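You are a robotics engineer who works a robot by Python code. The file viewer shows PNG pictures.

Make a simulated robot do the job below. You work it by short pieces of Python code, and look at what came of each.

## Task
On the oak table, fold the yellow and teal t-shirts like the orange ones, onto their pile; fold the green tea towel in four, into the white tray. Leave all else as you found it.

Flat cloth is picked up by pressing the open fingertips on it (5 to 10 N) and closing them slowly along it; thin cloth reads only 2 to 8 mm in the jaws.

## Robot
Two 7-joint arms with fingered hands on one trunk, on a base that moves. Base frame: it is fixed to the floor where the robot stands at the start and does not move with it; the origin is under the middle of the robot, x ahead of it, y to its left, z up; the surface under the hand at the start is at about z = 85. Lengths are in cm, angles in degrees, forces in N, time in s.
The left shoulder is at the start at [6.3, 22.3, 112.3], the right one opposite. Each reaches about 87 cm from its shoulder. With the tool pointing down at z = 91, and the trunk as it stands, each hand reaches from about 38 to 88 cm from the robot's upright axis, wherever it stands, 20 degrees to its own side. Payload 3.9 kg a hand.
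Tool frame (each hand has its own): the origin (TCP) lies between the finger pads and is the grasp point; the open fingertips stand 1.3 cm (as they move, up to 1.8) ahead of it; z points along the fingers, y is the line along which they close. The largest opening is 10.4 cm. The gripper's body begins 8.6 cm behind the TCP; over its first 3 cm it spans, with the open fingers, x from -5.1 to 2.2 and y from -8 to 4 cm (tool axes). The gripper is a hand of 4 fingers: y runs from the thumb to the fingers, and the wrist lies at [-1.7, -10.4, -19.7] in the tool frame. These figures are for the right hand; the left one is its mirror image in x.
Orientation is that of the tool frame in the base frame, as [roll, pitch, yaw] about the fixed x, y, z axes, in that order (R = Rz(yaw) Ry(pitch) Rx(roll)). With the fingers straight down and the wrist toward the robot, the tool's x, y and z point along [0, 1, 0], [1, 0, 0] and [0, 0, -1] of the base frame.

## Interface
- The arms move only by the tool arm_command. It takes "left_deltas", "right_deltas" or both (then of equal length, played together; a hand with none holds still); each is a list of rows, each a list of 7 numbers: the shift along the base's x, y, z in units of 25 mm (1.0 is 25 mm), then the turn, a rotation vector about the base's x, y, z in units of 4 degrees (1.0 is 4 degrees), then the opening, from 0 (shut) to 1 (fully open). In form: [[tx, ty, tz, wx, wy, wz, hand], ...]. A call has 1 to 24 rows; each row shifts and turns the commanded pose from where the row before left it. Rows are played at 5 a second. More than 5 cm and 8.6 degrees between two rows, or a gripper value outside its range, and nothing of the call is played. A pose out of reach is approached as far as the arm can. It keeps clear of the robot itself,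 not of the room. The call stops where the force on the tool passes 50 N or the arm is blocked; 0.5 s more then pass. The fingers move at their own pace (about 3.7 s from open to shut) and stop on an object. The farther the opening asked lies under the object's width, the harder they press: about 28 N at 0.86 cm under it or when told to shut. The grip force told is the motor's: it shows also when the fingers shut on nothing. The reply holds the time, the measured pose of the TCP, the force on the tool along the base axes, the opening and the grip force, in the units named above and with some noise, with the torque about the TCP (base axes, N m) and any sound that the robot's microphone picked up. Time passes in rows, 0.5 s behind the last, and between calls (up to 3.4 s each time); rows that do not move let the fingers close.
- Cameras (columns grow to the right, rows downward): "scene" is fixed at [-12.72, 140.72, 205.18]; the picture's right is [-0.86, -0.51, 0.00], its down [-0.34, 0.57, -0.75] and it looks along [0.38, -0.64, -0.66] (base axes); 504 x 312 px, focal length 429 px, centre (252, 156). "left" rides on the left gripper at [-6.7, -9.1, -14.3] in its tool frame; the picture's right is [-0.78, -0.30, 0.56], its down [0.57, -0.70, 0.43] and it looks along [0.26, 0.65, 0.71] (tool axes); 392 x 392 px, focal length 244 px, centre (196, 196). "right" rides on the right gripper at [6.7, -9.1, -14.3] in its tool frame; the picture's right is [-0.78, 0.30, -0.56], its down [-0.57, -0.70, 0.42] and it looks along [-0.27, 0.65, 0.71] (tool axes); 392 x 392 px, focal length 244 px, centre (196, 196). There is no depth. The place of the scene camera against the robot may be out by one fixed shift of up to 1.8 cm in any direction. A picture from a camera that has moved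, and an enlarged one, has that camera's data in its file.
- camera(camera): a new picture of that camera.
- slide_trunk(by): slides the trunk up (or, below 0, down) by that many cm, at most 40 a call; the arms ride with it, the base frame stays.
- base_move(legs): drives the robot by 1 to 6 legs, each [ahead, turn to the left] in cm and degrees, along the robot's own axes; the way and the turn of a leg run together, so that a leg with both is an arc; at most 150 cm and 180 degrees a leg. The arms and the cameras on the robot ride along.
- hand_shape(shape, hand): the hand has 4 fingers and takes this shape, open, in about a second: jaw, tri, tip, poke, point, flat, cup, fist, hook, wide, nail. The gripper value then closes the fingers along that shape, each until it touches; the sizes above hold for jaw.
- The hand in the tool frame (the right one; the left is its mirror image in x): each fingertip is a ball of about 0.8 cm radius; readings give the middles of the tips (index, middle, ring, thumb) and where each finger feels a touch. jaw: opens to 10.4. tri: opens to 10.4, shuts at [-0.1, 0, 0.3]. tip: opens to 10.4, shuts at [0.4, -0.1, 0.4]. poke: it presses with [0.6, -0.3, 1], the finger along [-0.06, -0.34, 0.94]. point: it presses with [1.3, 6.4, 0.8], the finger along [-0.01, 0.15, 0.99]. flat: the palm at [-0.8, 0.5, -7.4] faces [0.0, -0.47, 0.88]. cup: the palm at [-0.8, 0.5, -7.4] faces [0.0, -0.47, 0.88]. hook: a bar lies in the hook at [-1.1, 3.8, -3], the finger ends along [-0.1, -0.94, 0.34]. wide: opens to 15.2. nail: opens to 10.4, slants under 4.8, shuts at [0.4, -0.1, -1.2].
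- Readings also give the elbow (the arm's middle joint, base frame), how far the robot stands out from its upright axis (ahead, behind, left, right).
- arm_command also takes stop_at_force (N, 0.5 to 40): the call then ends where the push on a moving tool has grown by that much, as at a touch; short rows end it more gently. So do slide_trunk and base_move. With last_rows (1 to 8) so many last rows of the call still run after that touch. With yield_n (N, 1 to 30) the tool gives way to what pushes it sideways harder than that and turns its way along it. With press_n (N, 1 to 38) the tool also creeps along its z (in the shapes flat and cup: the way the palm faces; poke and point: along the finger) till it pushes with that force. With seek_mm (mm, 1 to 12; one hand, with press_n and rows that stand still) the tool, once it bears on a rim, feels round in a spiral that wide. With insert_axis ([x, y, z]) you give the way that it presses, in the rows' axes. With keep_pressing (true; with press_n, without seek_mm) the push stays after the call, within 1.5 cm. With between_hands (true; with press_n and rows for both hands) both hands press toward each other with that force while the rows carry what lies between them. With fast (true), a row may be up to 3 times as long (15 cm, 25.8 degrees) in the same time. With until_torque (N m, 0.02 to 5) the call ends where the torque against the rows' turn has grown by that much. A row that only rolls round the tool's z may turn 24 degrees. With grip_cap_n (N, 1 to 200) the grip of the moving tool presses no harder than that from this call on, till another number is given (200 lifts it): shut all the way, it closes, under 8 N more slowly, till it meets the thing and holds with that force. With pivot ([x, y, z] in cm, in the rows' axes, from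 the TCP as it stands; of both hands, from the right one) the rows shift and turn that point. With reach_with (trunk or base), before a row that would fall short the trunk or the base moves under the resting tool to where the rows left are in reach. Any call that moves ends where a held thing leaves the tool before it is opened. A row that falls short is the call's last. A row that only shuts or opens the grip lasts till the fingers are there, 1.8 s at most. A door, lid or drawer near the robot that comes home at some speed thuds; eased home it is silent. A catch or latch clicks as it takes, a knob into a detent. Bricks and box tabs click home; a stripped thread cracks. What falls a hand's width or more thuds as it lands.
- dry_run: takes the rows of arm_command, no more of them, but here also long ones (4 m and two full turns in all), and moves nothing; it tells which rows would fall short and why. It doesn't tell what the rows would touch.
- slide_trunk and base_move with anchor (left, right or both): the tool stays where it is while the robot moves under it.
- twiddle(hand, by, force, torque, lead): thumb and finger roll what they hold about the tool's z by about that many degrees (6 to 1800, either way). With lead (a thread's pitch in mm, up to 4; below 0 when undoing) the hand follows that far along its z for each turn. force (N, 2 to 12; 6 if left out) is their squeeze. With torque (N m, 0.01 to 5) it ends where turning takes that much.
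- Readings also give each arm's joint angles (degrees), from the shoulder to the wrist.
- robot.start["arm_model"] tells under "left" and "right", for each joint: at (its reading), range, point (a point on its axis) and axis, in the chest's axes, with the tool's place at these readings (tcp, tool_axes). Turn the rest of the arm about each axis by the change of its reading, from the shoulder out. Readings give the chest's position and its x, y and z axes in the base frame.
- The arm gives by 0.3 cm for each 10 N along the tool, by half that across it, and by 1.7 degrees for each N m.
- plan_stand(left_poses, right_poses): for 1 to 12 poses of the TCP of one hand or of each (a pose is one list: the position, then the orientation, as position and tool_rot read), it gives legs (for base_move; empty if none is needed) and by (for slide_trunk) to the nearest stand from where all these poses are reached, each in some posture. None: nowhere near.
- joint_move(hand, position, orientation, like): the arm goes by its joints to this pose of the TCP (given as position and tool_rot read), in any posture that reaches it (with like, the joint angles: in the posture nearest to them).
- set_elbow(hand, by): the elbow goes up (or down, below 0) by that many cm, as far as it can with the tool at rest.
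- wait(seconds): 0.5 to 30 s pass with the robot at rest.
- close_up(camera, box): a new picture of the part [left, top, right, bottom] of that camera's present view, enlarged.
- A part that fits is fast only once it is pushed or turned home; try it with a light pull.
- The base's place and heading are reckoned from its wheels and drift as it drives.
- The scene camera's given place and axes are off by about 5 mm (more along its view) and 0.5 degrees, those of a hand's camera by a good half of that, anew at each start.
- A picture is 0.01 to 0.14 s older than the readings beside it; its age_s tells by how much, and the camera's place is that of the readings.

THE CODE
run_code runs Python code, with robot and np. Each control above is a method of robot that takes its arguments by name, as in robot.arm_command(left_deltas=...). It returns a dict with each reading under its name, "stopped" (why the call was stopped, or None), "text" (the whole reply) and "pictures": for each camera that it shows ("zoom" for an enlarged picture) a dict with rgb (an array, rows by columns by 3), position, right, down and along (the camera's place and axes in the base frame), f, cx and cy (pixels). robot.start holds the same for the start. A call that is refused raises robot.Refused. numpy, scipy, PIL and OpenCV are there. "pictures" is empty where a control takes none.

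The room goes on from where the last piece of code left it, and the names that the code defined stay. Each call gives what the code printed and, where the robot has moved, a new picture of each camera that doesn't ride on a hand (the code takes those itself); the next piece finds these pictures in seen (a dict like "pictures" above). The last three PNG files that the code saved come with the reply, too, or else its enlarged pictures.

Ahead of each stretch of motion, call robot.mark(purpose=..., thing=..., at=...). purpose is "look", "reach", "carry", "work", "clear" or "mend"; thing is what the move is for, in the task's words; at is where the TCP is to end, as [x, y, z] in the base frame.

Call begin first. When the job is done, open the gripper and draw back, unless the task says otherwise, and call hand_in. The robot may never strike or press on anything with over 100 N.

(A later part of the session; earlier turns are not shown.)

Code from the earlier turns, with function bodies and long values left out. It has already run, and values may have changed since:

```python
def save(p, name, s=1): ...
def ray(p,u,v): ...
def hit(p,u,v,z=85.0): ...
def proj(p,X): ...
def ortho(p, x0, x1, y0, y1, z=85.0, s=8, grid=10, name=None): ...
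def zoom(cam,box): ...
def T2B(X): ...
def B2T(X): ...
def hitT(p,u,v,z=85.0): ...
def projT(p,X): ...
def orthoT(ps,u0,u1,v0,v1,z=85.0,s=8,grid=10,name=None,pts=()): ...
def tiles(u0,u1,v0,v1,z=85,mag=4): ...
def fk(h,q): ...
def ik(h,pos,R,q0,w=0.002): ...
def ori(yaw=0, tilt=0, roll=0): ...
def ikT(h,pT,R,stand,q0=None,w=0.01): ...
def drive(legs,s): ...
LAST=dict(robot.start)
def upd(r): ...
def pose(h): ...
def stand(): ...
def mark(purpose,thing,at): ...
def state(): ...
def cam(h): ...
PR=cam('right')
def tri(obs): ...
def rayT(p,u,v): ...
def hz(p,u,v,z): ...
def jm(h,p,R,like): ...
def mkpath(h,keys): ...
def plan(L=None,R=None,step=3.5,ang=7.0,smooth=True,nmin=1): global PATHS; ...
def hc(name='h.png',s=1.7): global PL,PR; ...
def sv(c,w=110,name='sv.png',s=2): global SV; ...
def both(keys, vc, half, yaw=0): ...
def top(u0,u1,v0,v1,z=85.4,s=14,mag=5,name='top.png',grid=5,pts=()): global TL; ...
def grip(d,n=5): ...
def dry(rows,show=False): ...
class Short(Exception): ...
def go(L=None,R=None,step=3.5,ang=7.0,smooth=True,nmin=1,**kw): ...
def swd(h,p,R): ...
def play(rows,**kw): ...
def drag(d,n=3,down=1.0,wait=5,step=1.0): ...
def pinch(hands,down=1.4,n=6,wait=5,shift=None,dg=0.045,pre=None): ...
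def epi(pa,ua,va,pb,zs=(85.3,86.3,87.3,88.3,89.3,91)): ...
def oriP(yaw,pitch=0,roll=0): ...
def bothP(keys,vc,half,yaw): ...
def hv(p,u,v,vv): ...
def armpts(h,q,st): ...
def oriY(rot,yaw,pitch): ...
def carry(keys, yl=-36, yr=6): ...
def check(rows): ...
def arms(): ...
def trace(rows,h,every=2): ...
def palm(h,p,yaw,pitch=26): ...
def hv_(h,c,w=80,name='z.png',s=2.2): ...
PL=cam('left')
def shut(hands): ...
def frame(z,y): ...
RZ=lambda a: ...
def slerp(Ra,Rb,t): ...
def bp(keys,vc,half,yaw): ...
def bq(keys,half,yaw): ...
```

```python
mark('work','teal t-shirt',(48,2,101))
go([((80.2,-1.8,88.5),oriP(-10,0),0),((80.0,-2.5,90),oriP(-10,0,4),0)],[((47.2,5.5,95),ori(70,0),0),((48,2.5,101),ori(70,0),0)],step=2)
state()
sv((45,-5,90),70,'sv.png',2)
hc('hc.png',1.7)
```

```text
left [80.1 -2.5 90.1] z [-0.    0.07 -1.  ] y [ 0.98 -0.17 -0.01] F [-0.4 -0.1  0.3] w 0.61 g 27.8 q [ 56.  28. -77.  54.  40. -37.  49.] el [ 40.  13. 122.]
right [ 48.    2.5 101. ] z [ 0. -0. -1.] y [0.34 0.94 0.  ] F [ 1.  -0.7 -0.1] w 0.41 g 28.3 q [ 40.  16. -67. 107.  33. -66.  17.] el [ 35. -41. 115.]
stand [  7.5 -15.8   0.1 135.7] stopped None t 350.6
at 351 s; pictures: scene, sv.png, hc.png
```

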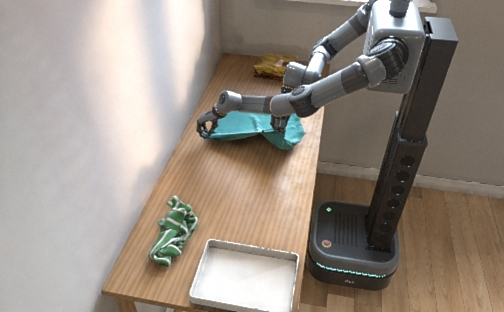

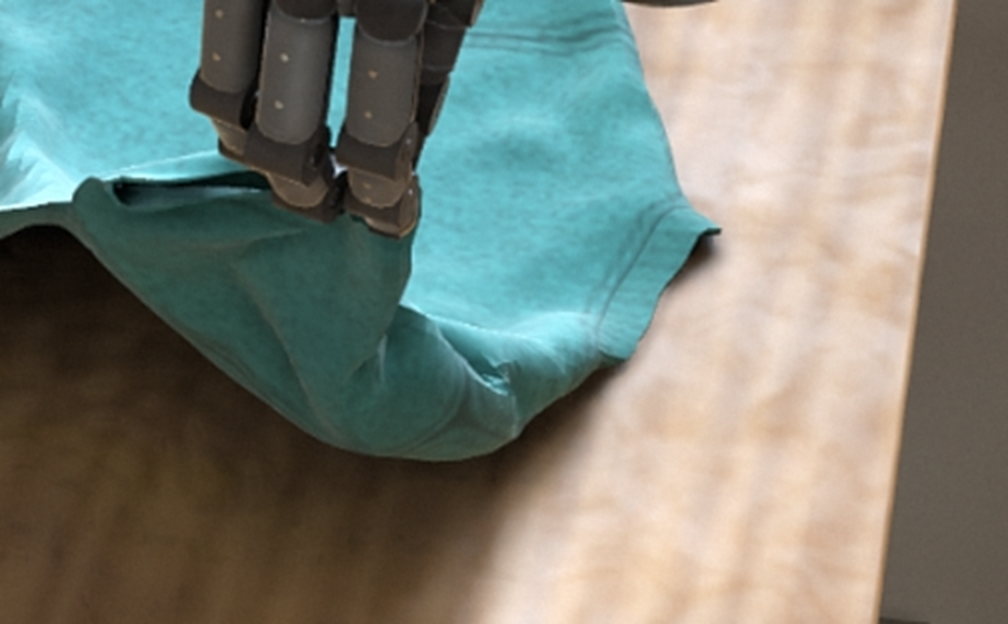

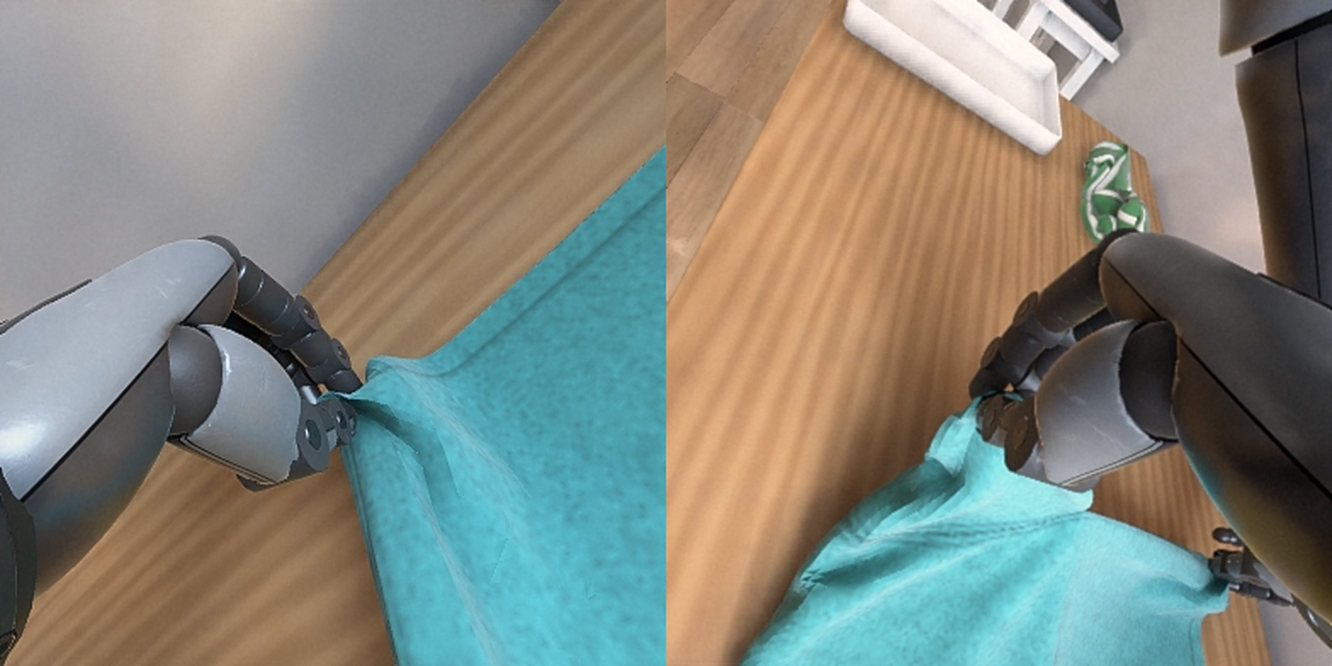

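```python
mark('mend','teal t-shirt',(52,-4,109))
L=[((79.5,-3.5,93),oriP(-10,0,6),0)]; R=[((51.5,-3.5,109),ori(70,5),0)]
rows=plan(L,R,step=2); check(rows); print(dry(rows))
print(LAST['left_elbow'],LAST['right_elbow'])
```

```text
left {'elv': 14.0, 'elz': 122.0, 'w5v': -5.0, 'w5z': 107.0, 'wv': -2.0, 'wz': 110.0} [ 57.  32. -76.  63.  37. -44.  52.] 0.0
right {'elv': -46.0, 'elz': 115.0, 'w5v': -14.0, 'w5z': 120.0, 'wv': -15.0, 'wz': 121.0} [ 41.  27. -55. 119.  44. -69.  12.] 0.0
6 rows: ['right hand would fall short: row 3 (row 3: the arm would meet the other arm; short by 1.8 cm and 1.0 degrees; another posture of the arm reaches the last pose; with reach_with the robot looks for a place from which the rows are in reach)']
False
[33.51, 26.09, 122.5] [47.01, -26.39, 114.8]
at 351 s; pictures: scene
```

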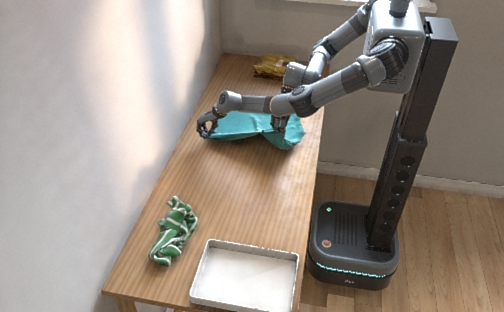

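```python
for R in ([((48.5,0,104),ori(70,20),0),((49.5,-3.5,109),ori(70,35),0)],[((47.5,-1,103),ori(70,20),0),((48,-5,109),ori(70,40),0)]):
    L=[((79.8,-2.8,91),oriP(-10,0,3),0),((79.5,-3.0,93),oriP(-10,0,3),0)]
    rows=plan(L,R,step=2); check(rows); ok=dry(rows); print(ok)
    if ok: break
if ok:
    go(L,R,step=2); state()
    sv((45,-5,93),80,'sv.png',2)
    hc('hc.png',1.7)
```

```text
left {'elv': 14.0, 'elz': 122.0, 'w5v': -3.0, 'w5z': 107.0, 'wv': -1.0, 'wz': 110.0} [ 56.  33. -75.  64.  39. -42.  52.] 0.0
right {'elv': -53.0, 'elz': 113.0, 'w5v': -21.0, 'w5z': 118.0, 'wv': -23.0, 'wz': 119.0} [ 22.  37. -57. 127.  32. -30.   7.] 0.0
True
left [79.5 -2.9 93. ] z [ 0.    0.05 -1.  ] y [ 0.98 -0.17 -0.01] F [-0.4  0.1  0.2] w 0.61 g 27.9 q [ 56.  32. -75.  63.  39. -42.  51.] el [ 40.  15. 123.]
right [ 49.5  -3.5 109. ] z [ 0.19  0.54 -0.82] y [0.28 0.77 0.58] F [ 0.8 -0.4 -0.2] w 0.38 g 27.9 q [ 22.  38. -57. 127.  32. -30.   7.] el [ 27. -53. 114.]
stand [  7.5 -15.8   0.1 135.7] stopped None t 352.9
at 353 s; pictures: scene, sv.png, hc.png
```

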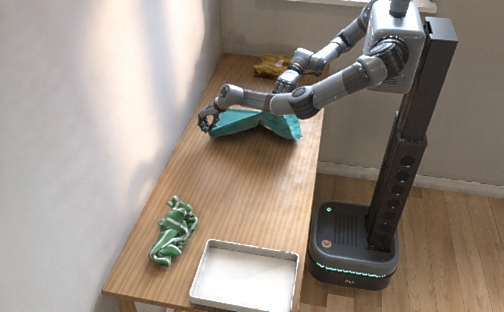

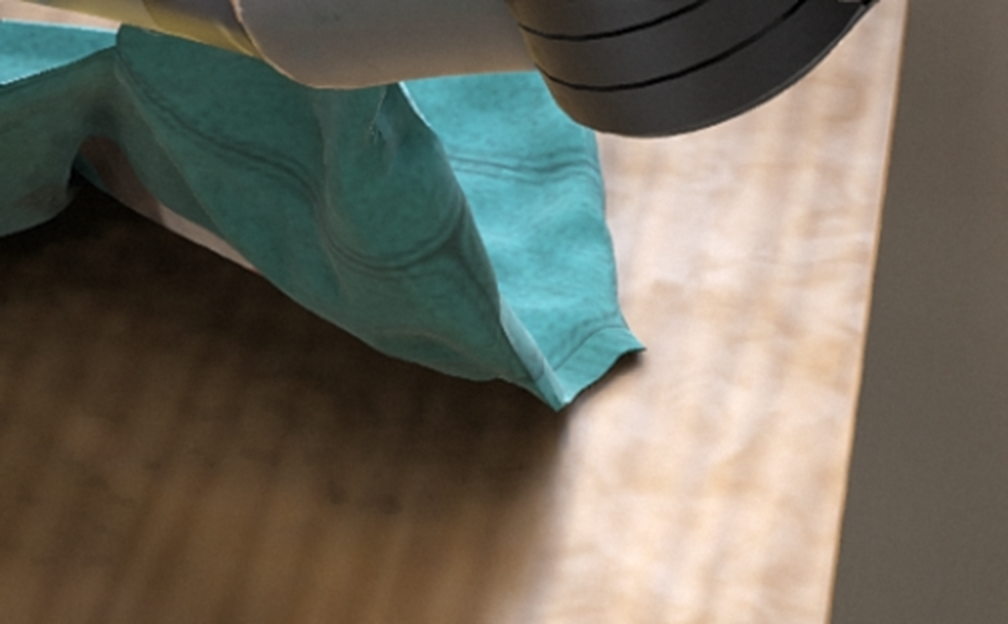

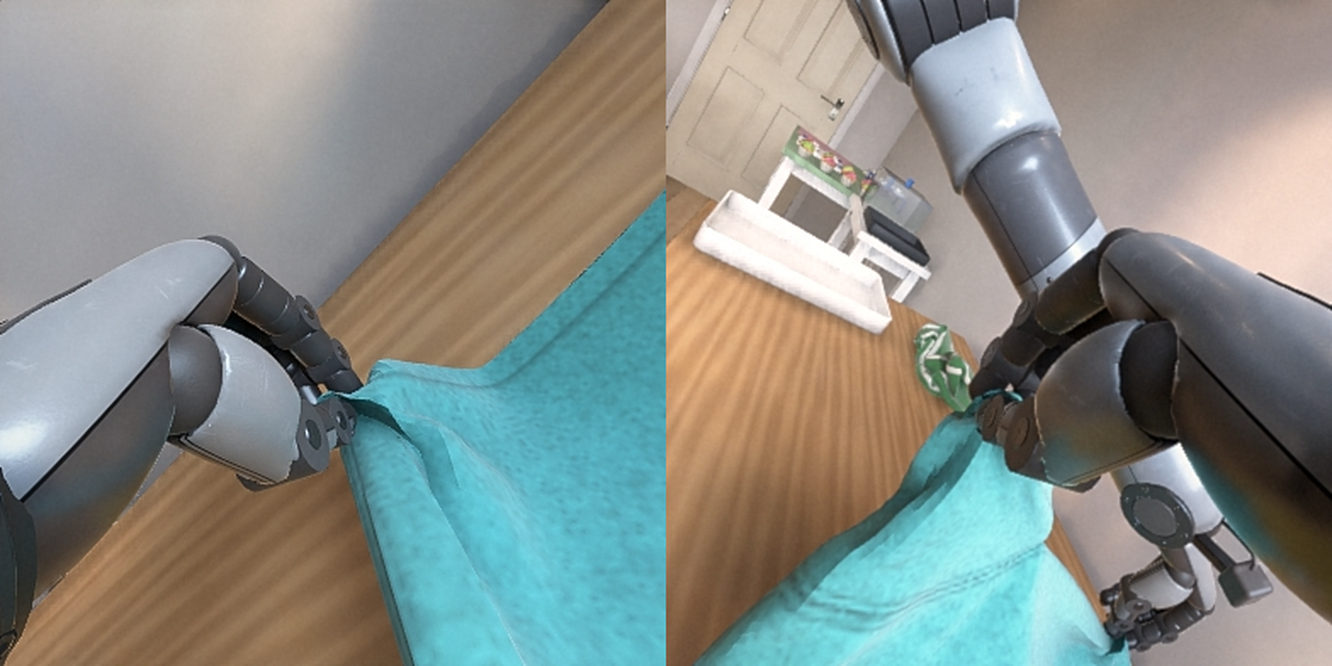

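```python
for nm,px,z in [('collarR',(645,348),86.2),('collarL',(560,405),86.5),('seamR',(600,175),85.8)]:
    print(nm,hz(SV,px[0]/2,px[1]/2,z).round(1))
top(30,92,-45,20,z=85.6,s=12)
orthoT([PL],55,92,-45,12,z=85.8,s=14,grid=5,name='o.png')
```

```text
collarR [ 40.5 -12.6  86.2]
collarL [43.  -8.5 86.5]
seamR [ 43.2 -22.9  85.8]
at 353 s; pictures: top.png, o.png
```

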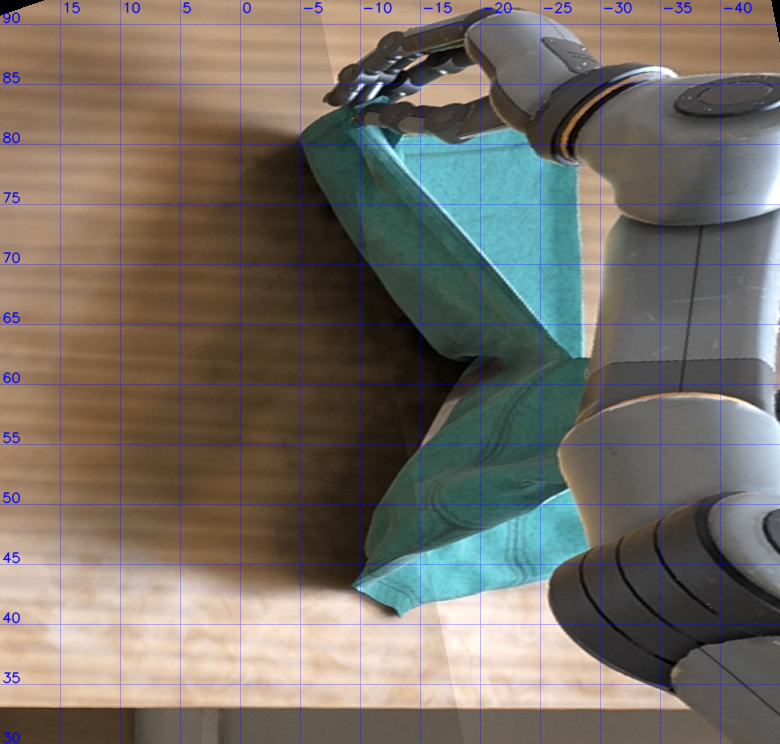

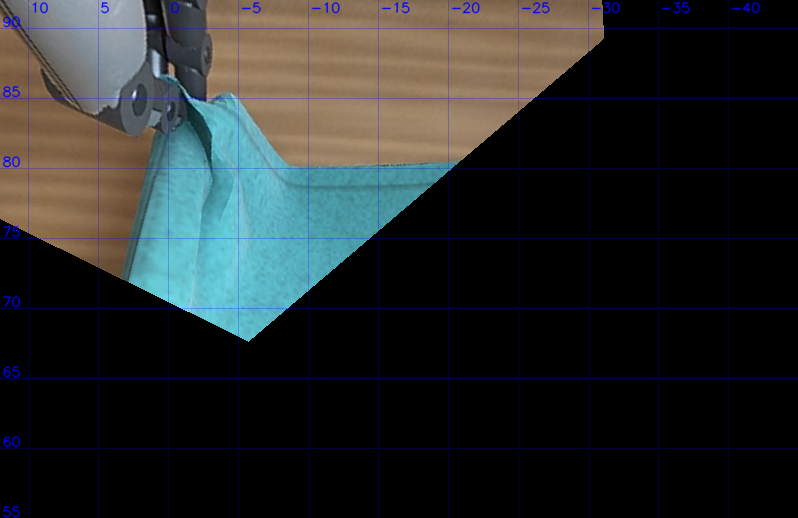

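```python
mark('mend','teal t-shirt',(49,13.5,88.5))
L=[((78.5,-1,92),oriP(-10,0,0),0),((78.0,1,90.5),oriP(-10,0,0),0),((79,2.5,89),oriP(-10,0,0),0),((80.5,3.5,87.8),oriP(-10,0,0),0)]
R=[((46.5,2,104),ori(70,22),0),((45.3,7,98.5),ori(70,8),0),((46.5,11.5,93),ori(68,0),0),((48.5,14.5,88.8),ori(66,0),0)]
rows=plan(L,R,step=2); check(rows); ok=dry(rows); print(ok)
if ok:
    go(L,R,step=2); state()
    top(30,92,-40,25,z=85.6,s=12)
    hc('hc.png',1.7)
```

```text
left {'elv': 15.0, 'elz': 122.0, 'w5v': -3.0, 'w5z': 105.0, 'wv': -1.0, 'wz': 107.0} [ 54.  32. -76.  51.  49. -29.  40.] 0.0
right {'elv': -53.0, 'elz': 111.0, 'w5v': -21.0, 'w5z': 107.0, 'wv': -23.0, 'wz': 108.0} [ 40. -12. -73.  61.  24. -47.  18.] 0.0
True
left [80.5  3.4 87.8] z [ 0.  0. -1.] y [ 0.98 -0.18  0.  ] F [-0.2  0.3 -0.1] w 0.61 g 27.7 q [ 54.  30. -77.  49.  50. -28.  39.] el [ 40.  15. 122.]
right [48.5 14.4 88.9] z [ 0.  0. -1.] y [0.41 0.91 0.  ] F [ 0.5 -0.8  0.3] w 0.26 g 28.4 q [ 49.  -8. -83.  63.  30. -42.  28.] el [ 35. -28. 117.]
stand [  7.5 -15.8   0.1 135.8] stopped None t 356.6
at 357 s; pictures: scene, top.png, hc.png
```

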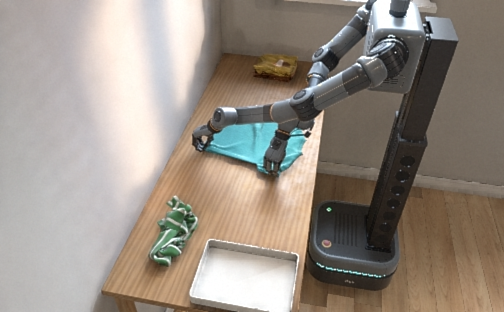

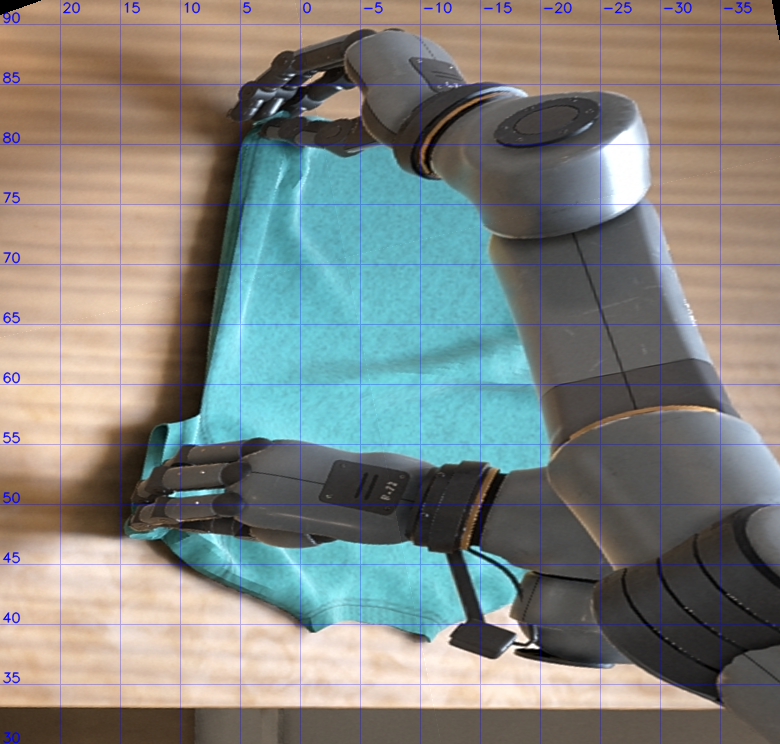

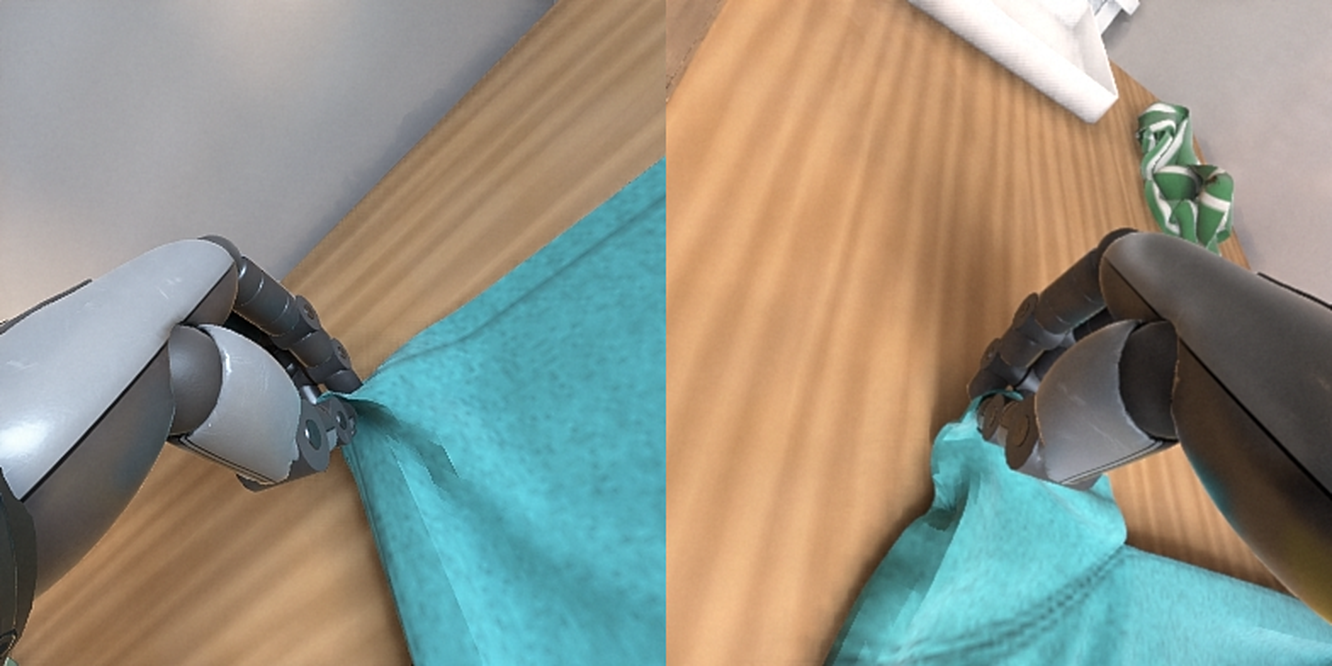

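```python
SC=np.array([39.5,-5.6]); SA=-7.4
def SP(a,b,z):
    c,s=np.cos(np.radians(SA)),np.sin(np.radians(SA))
    return np.array([SC[0]+a*c-b*s,SC[1]+a*s+b*c,z])
L=[];R=[]
for t in [30,60,90,120,145,162]:
    c,s=np.cos(np.radians(t)),np.sin(np.radians(t)); k=t/162
    L.append((SP(39.7,9.5+4.7*c,87.5+3.6*s),oriP(-10,0,26*k),0))
    R.append((SP(6.6,9.6+11.9*c,87.3+9.8*s),ori(66+22*k,48*k),0))
    print(L[-1][0],R[-1][0])
rows=plan(L,R,step=2); check(rows); ok=dry(rows); print(ok)
if ok:
    mark('work','teal t-shirt',R[-1][0])
    go(L,R,step=2); state()
    top(30,92,-40,25,z=85.6,s=12)
    hc('hc.png',1.7)
```

```text
[80.62  2.74 89.3 ] [48.61 13.29 92.2 ]
[80.4   1.04 90.62] [48.05  8.97 95.79]
[80.09 -1.29 91.1 ] [47.28  3.07 97.1 ]
[79.79 -3.62 90.62] [46.52 -2.83 95.79]
[79.6  -5.11 89.56] [46.03 -6.6  92.92]
[79.52 -5.73 88.61] [45.82 -8.15 90.33]
left {'elv': 4.0, 'elz': 122.0, 'w5v': -13.0, 'w5z': 104.0, 'wv': -11.0, 'wz': 107.0} [ 61.  10. -88.  36.  33. -50.  52.] 0.0
right {'elv': -54.0, 'elz': 115.0, 'w5v': -30.0, 'w5z': 94.0, 'wv': -30.0, 'wz': 96.0} [ 38.  41. -95.  88.  23.  37.  16.] 0.0
True
left [79.6 -5.7 88.7] z [-0.    0.43 -0.9 ] y [ 0.99 -0.15 -0.08] F [-0.6  0.  -0.2] w 0.61 g 27.6 q [ 61.   8. -87.  33.  33. -49.  50.] el [ 41.   3. 122.]
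right [45.9 -8.1 90.3] z [ 0.03  0.74 -0.67] y [0.02 0.67 0.74] F [ 0.5 -0.3  0.6] w 0.23 g 28.1 q [ 36.  41. -94.  87.  20.  37.  18.] el [ 32. -53. 117.]
stand [  7.5 -15.8   0.1 135.7] stopped None t 360.3
at 360 s; pictures: scene, top.png, hc.png
```

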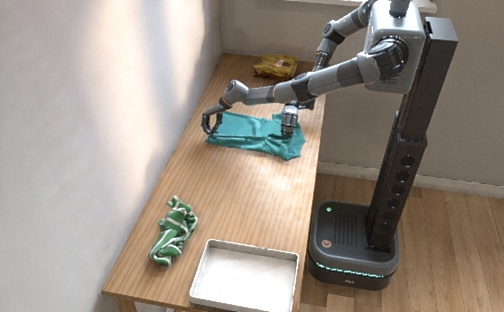

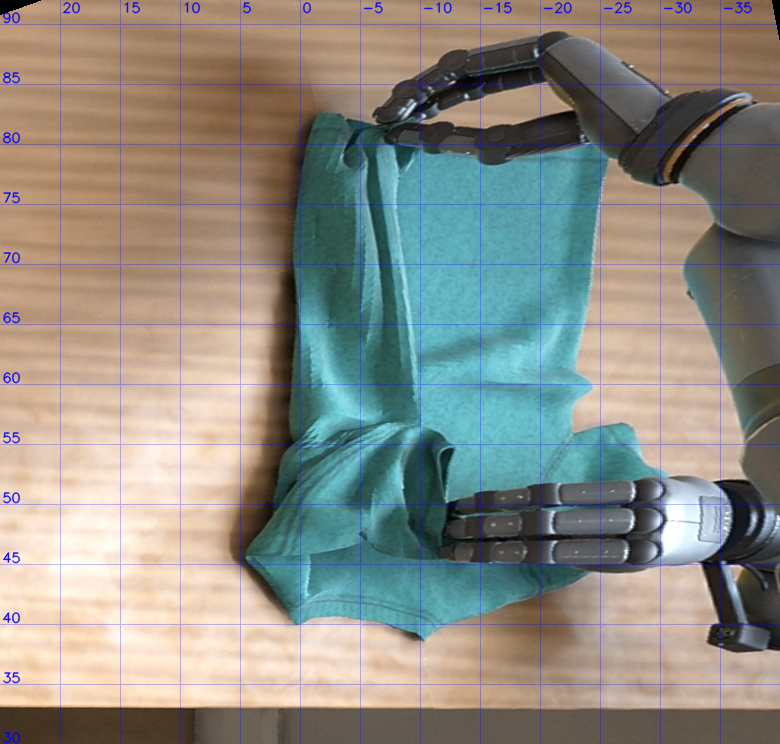

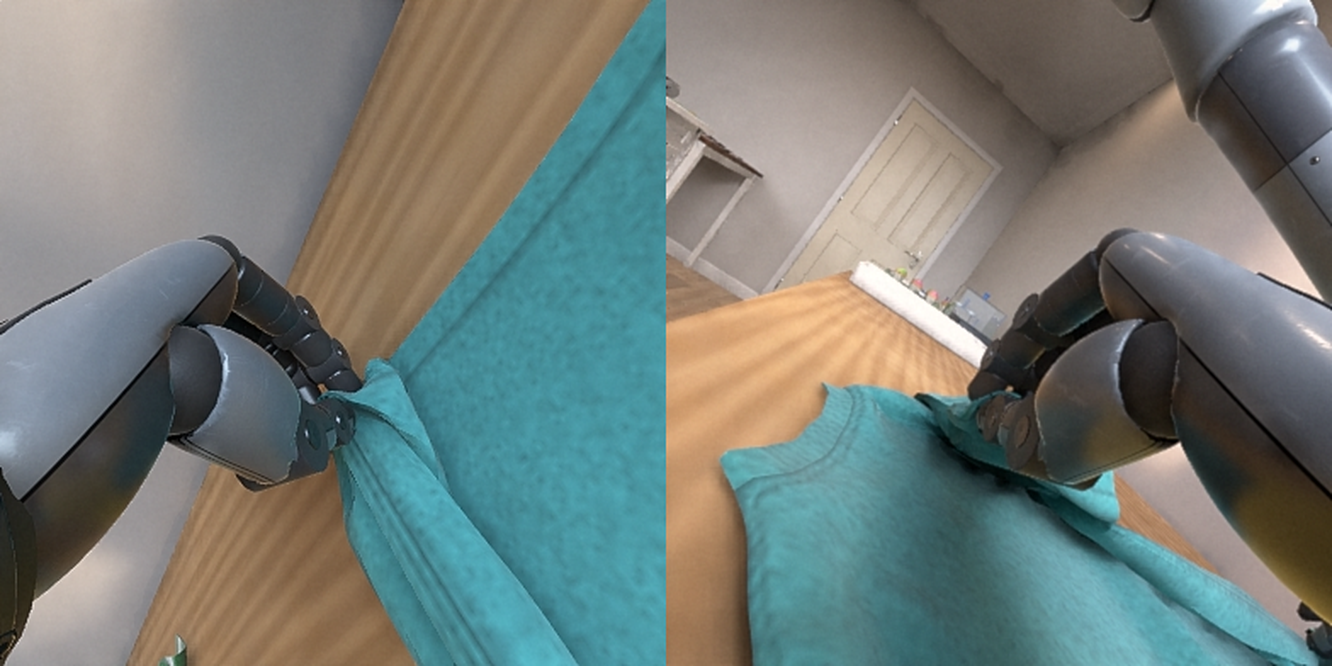

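```python
sv((74,-4,87),50,'sv.png',2)
sv((50,-3,87),50,'sv2.png',2)
hv_('left',(76,-5,87),180,'z.png',2)
```

```text
left [236. 289.]
at 360 s; pictures: sv.png, sv2.png, z.png
```

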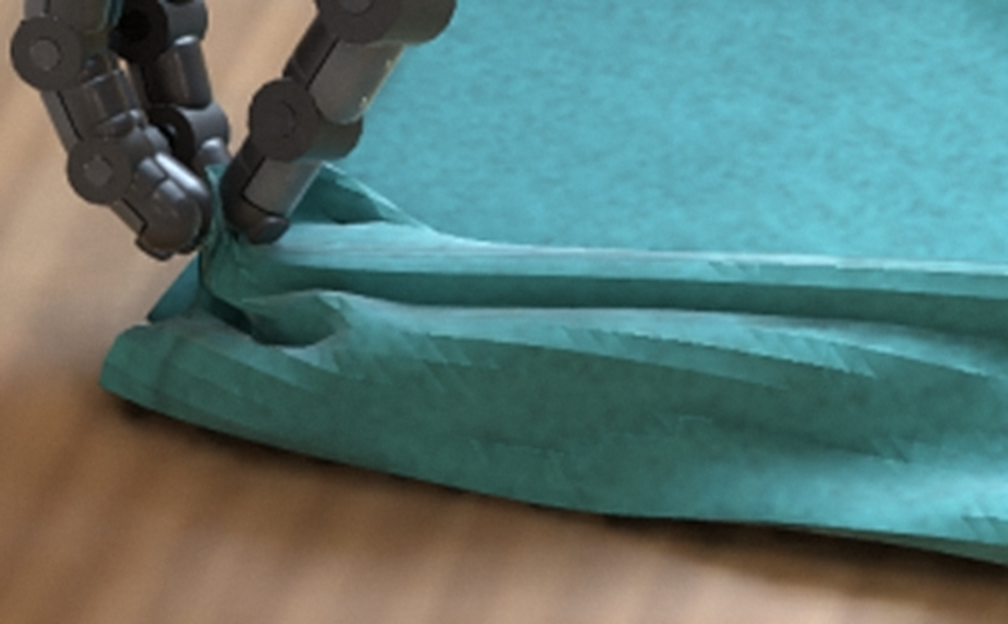

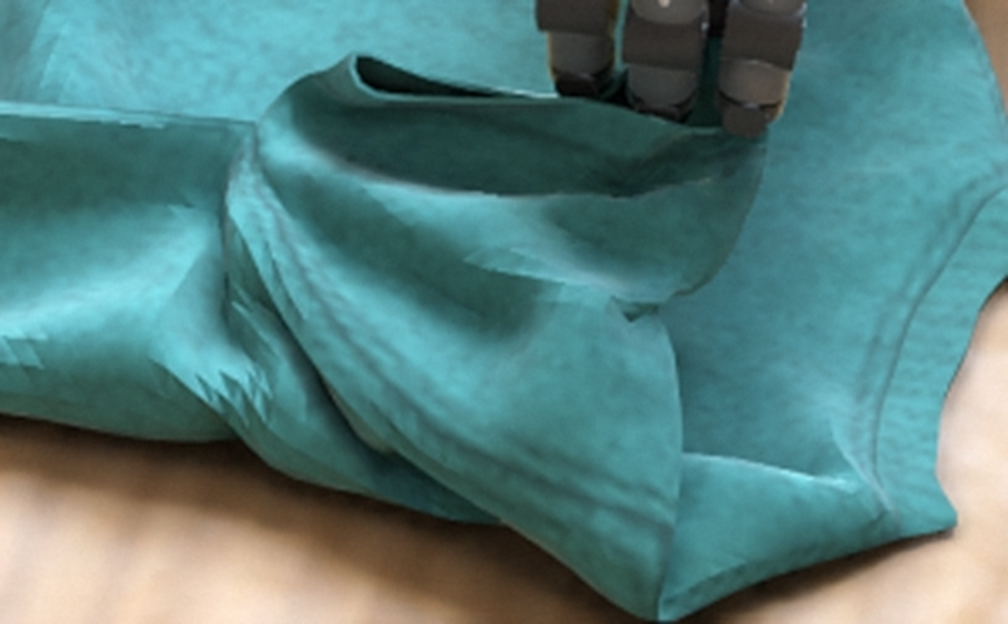

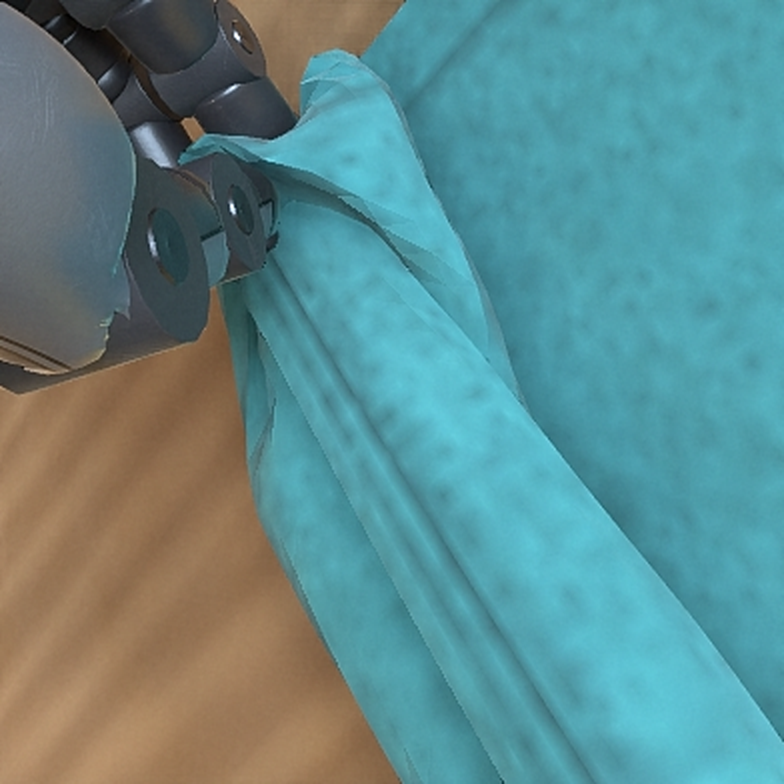

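```python
L=[((79.3,-7.3,88.4),oriP(-10,0,32),0)]; R=[((45.2,-11.3,89.2),ori(88,52),0)]
rows=plan(L,R,step=1.2); check(rows); ok=dry(rows); print(ok)
if ok:
    go(L,R,step=1.2); state()
    top(30,92,-40,25,z=85.6,s=12)
    sv((50,-3,87),50,'sv2.png',2)
```

```text
left {'elv': -2.0, 'elz': 121.0, 'w5v': -16.0, 'w5z': 103.0, 'wv': -15.0, 'wz': 107.0} [ 63.  -2. -95.  19.  38. -50.  48.] 0.3
right {'elv': -54.0, 'elz': 117.0, 'w5v': -33.0, 'w5z': 91.0, 'wv': -33.0, 'wz': 93.0} [ 34.  42. -95.  83.  20.  46.  16.] 0.0
True
left [79.1 -7.3 88.4] z [ 0.    0.53 -0.85] y [ 0.98 -0.15 -0.09] F [-0.4  0.   0. ] w 0.61 g 28.6 q [  71.   -7. -146.   18.   89.  -42.   52.] el [ 40.  -4. 123.]
right [ 45.1 -11.3  89.1] z [ 0.02  0.78 -0.62] y [0.02 0.62 0.78] F [ 0.8 -0.3  0.4] w 0.23 g 28.1 q [ 34.  42. -95.  83.  20.  46.  17.] el [ 31. -54. 117.]
stand [  7.5 -15.8   0.1 135.6] stopped None t 363.0
at 363 s; pictures: scene, top.png, sv2.png
```

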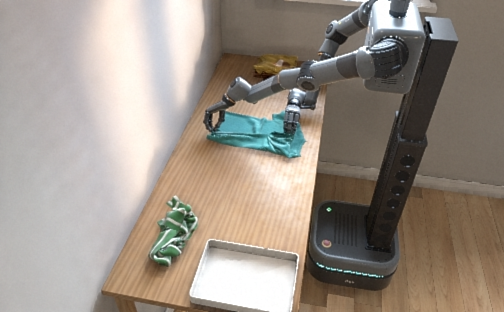

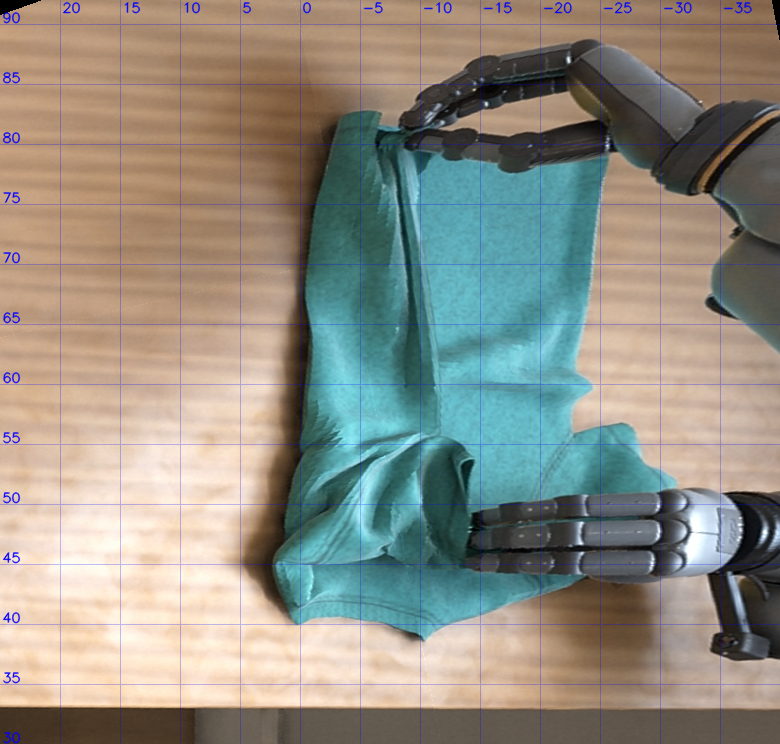

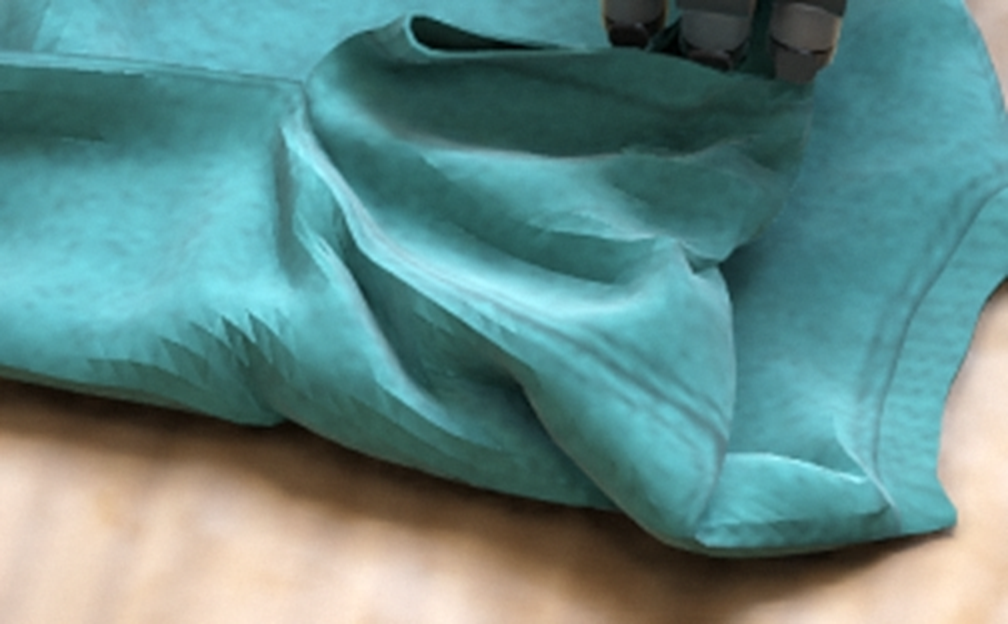

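```python
mark('clear','teal t-shirt',(46,-20,97))
grip({'left':0.28,'right':0.24},4)
L=[((78.8,-8,91),oriP(-10,0,25),0.3),((73,-4,97),oriP(-12,0,8),0.3),((64,2,102),oriP(-25,0,0),0.3)]
R=[((45,-14.5,91.2),ori(88,50),0.26),((47,-22,96),ori(75,30),0.26),((56,-30,102),ori(40,0),0.3)]
rows=plan(L,R,step=3); check(rows); ok=dry(rows); print(ok)
if ok:
    go(L,R,step=3); state()
    top(30,92,-40,25,z=85.6,s=12)
    hc('hc.png',1.7)
```

```text
left {'elv': -5.0, 'elz': 121.0, 'w5v': -17.0, 'w5z': 103.0, 'wv': -15.0, 'wz': 107.0} [  77.   15. -121.    5.  161.  -61.  -36.] 18.3
right {'elv': -65.0, 'elz': 117.0, 'w5v': -40.0, 'w5z': 91.0, 'wv': -41.0, 'wz': 93.0} [ 46.  78. -75. 130.  40. -37.  42.] 0.0
True
left [ 64.1   2.  101.9] z [ 0.  0. -1.] y [ 0.9  -0.43  0.  ] F [ 0.4  0.3 -0.2] w 3.07 g 0.1 q [  92.   70. -126.  113.   25.  -21.   86.] el [ 35.  27. 143.]
right [ 56.1 -30.  102. ] z [ 0. -0. -1.] y [0.76 0.64 0.  ] F [-0.1 -0.8  0.3] w 2.99 g 0.0 q [ 44.  78. -72. 130.  40. -38.  40.] el [ 28. -64. 132.]
stand [  7.5 -15.8   0.1 135.6] stopped None t 368.3
at 368 s; pictures: scene, top.png, hc.png
```

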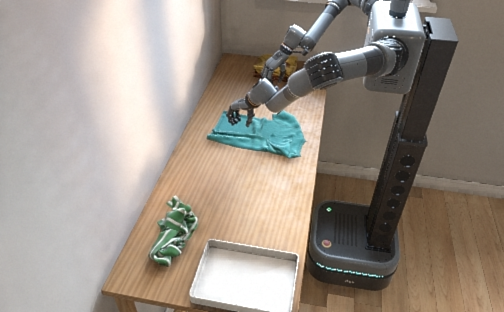

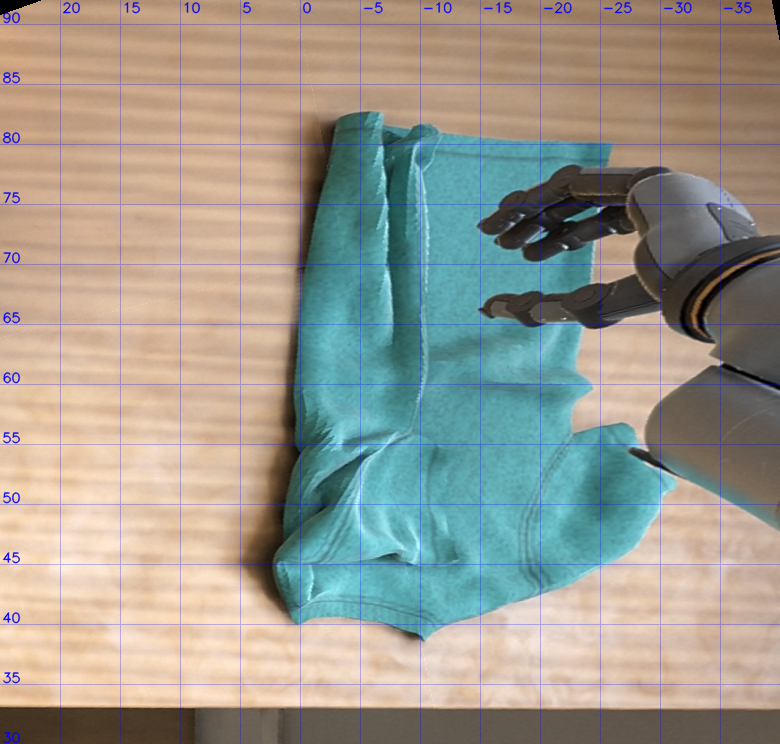

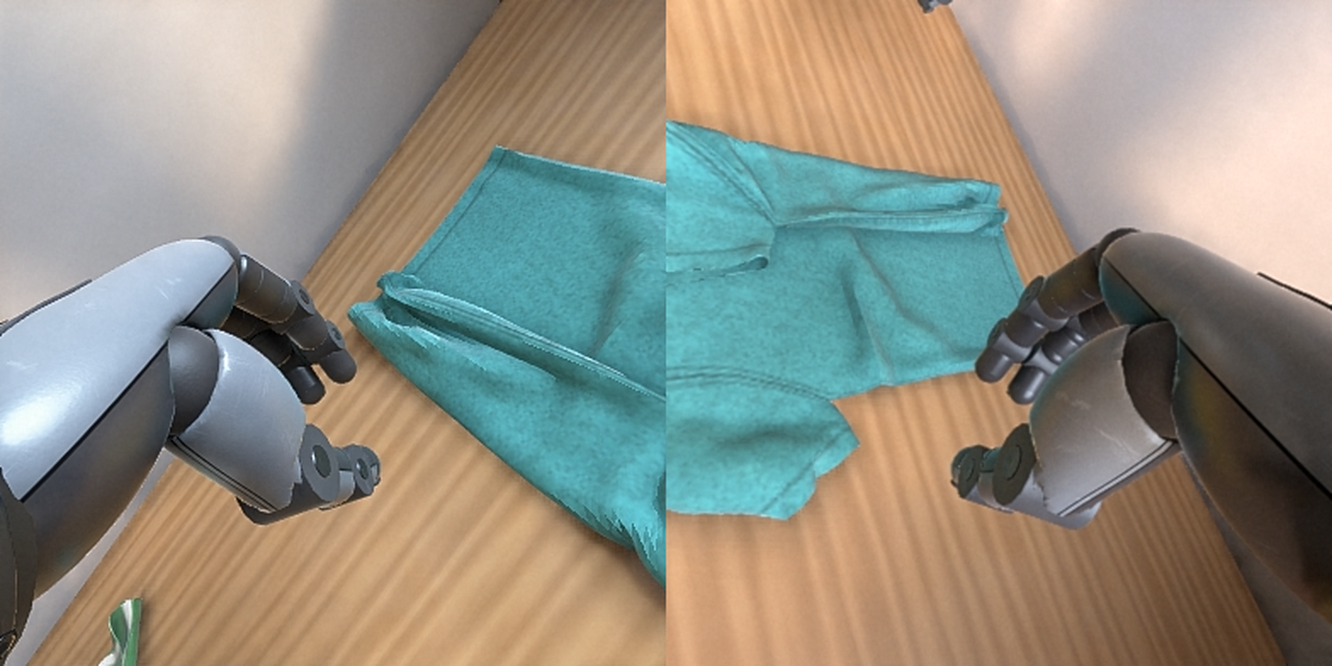

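```python
hv_('left',(76,-6,87),140,'z.png',2)
hv_('right',(74,-6,87),150,'z2.png',2)
orthoT([PR],36,88,-40,10,z=85.8,s=14,grid=5,name='o.png')
```

```text
left [235. 187.]
right [168. 119.]
at 368 s; pictures: z.png, z2.png, o.png
```

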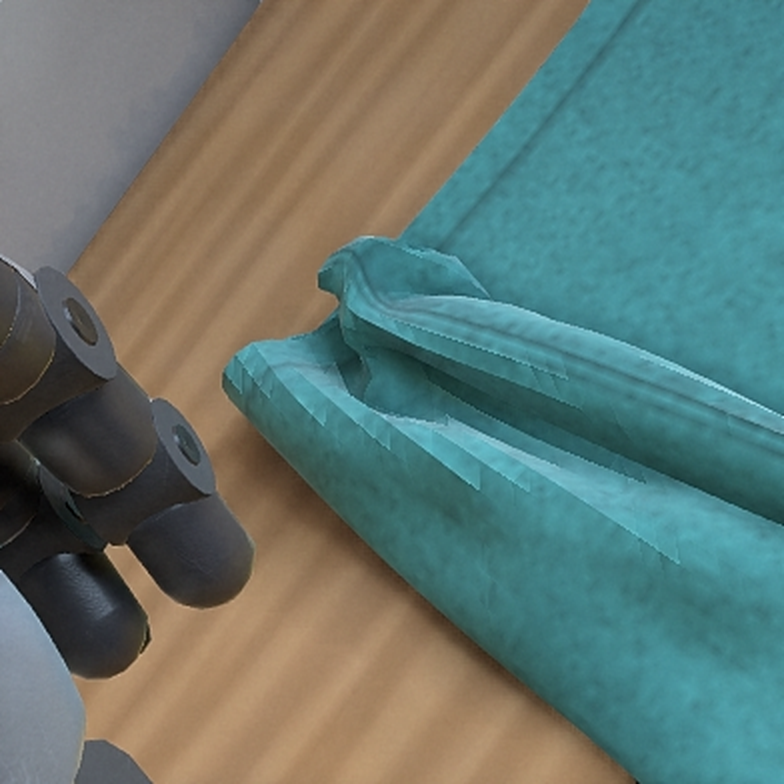

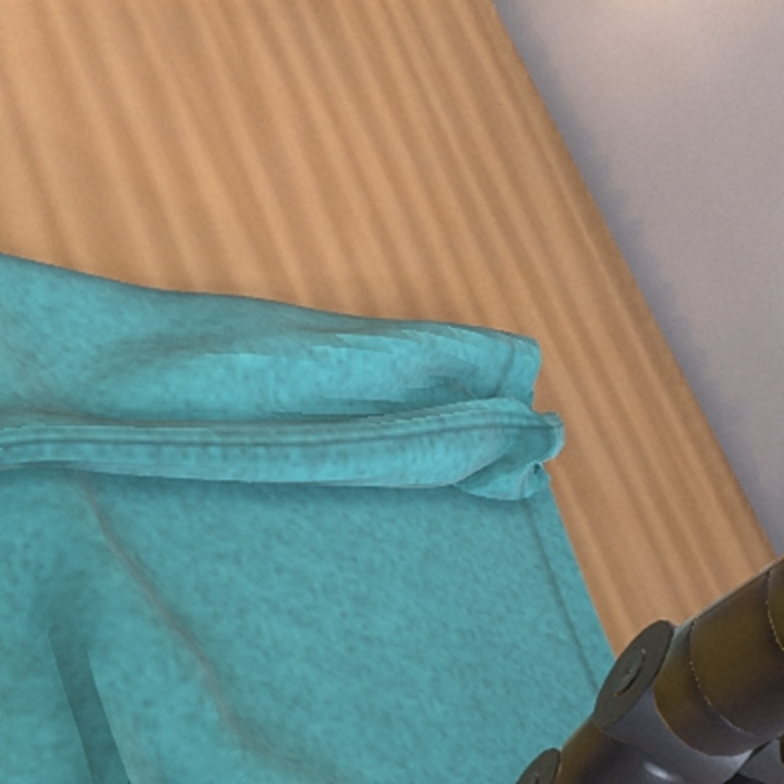

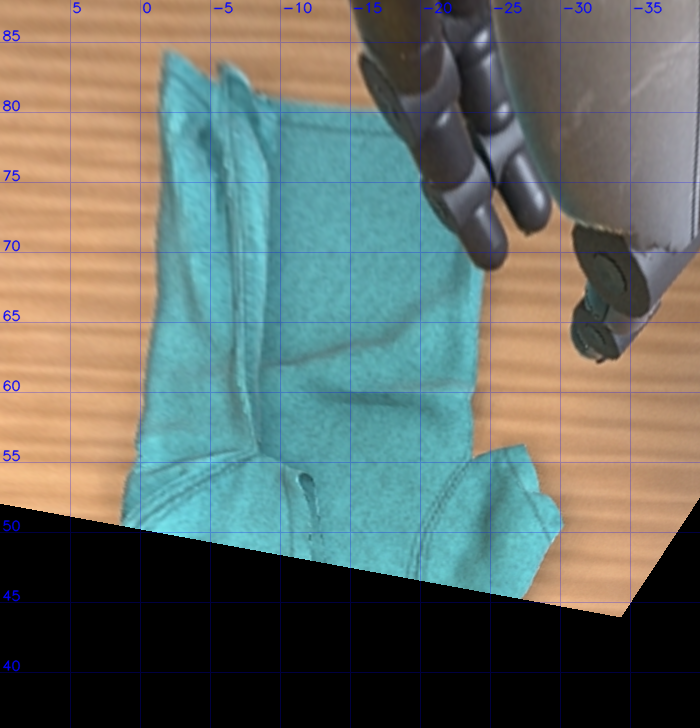

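```python
mark('work','teal t-shirt',(76,-13,87.6))
L=[((73,-3.5,95),oriP(-55,0),0.1),((76.2,-5.0,90),oriP(-70,0),0.08),((76.2,-5.3,87.7),oriP(-70,0),0.08)]
R=[((64,-30,100),oriP(25,0),0.36),((70,-30,98),oriP(15,0),0.36),((72,-30,97),oriP(10,0),0.36)]
rows=plan(L,R,step=3); check(rows); ok=dry(rows); print(ok)
if ok:
    go(L,R,step=3); state()
    L=[((75.8,-9,87.5),oriP(-70,0),0.08),((75.2,-13,87.5),oriP(-70,0),0.08),((73,-14,92),oriP(-70,0),0.15),((62,-14,99),oriP(-72,0),0.3)]
    go(L,None,step=1.8); state()
    top(30,92,-40,25,z=85.6,s=12)
    hc('hc.png',1.7)
```

```text
left {'elv': 8.0, 'elz': 123.0, 'w5v': 9.0, 'w5z': 104.0, 'wv': 5.0, 'wz': 108.0} [  67.   17. -144.   18.   28.   47.   77.] 0.9
right {'elv': -64.0, 'elz': 125.0, 'w5v': -36.0, 'w5z': 113.0, 'wv': -38.0, 'wz': 117.0} [ 48.  50. -70.  94.  33. -49.  60.] 0.0
8 rows: ['left hand would fall short: row 8 (row 8: joint 3 at its end (1 is at the shoulder); short by 2.7 cm and 1.0 degrees; the last pose is in reach with the trunk moved by -5.0 cm; with reach_with the robot looks for a place from which the rows are in reach)']
False
at 368 s; pictures: scene
```

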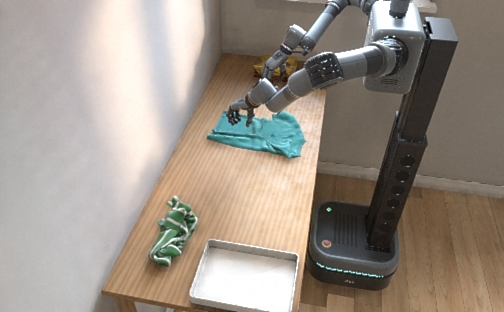

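```python
Rs=oriP(-55,18)
L=[((73,-3.5,95),oriP(-45,12),0.1),((76.4,-5.0,90),Rs,0.08),((76.4,-5.3,87.9),Rs,0.08)]
L2=[((76,-9,87.7),Rs,0.08),((75.4,-13,87.7),Rs,0.08),((73,-14,92),Rs,0.15),((62,-14,99),oriP(-72,0),0.3)]
rows=plan(L+L2,None,step=3); check(rows); ok=dry(rows); print(ok)
tips=np.array([[-0.7,1.2,0.4],[1.1,1.2,0.4],[3,1.2,0],[0,-1.3,0.3]])
print((Rs@tips.T).T+np.array([76.4,-5.3,87.9]))
```

```text
left {'elv': 14.0, 'elz': 123.0, 'w5v': -2.0, 'w5z': 100.0, 'wv': -4.0, 'wz': 105.0} [  97.   44. -132.   94.   15.   10.   78.] 0.0
True
[[76.63 -6.68 87.56]
 [78.04 -5.65 88.01]
 [79.39 -4.56 88.87]
 [75.78 -4.24 87.38]]
at 368 s; pictures: scene
```

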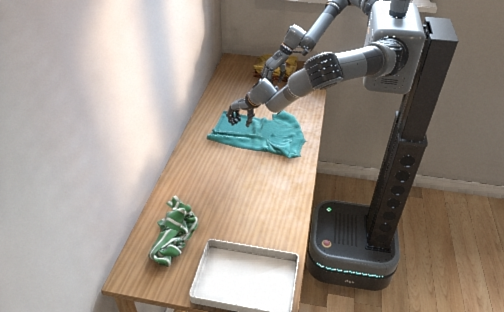

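```python
L=[((73,-3,95),oriP(-45,12),0.1),((76.6,-4.2,90),Rs,0.08),((76.6,-4.6,87.7),Rs,0.08)]
R=[((64,-30,100),oriP(25,0),0.36),((70,-30,98),oriP(15,0),0.36),((72,-30,97),oriP(10,0),0.36)]
go(L,R,step=3)
L2=[((76.2,-8,87.5),Rs,0.08),((75.6,-12,87.5),Rs,0.08),((73,-13,92),Rs,0.15),((62,-13,99),oriP(-72,0),0.3)]
go(L2,None,step=1.8); state()
top(30,92,-40,25,z=85.6,s=12)
hc('hc.png',1.7)
```

```text
left [ 62.  -13.1  99. ] z [-0.  0. -1.] y [ 0.31 -0.95 -0.  ] F [ 0.2  0.6 -0.3] w 3.07 g 0.0 q [  96.   45. -131.   93.   10.   12.   82.] el [ 43.  17. 142.]
right [ 72.1 -30.   97. ] z [ 0.  0. -1.] y [0.99 0.17 0.  ] F [ 0.1 -0.3  0.4] w 3.62 g 0.1 q [ 48.  50. -70.  93.  33. -49.  60.] el [ 36. -55. 125.]
stand [  7.5 -15.8   0.1 135.7] stopped None t 374.4
at 374 s; pictures: scene, top.png, hc.png
```

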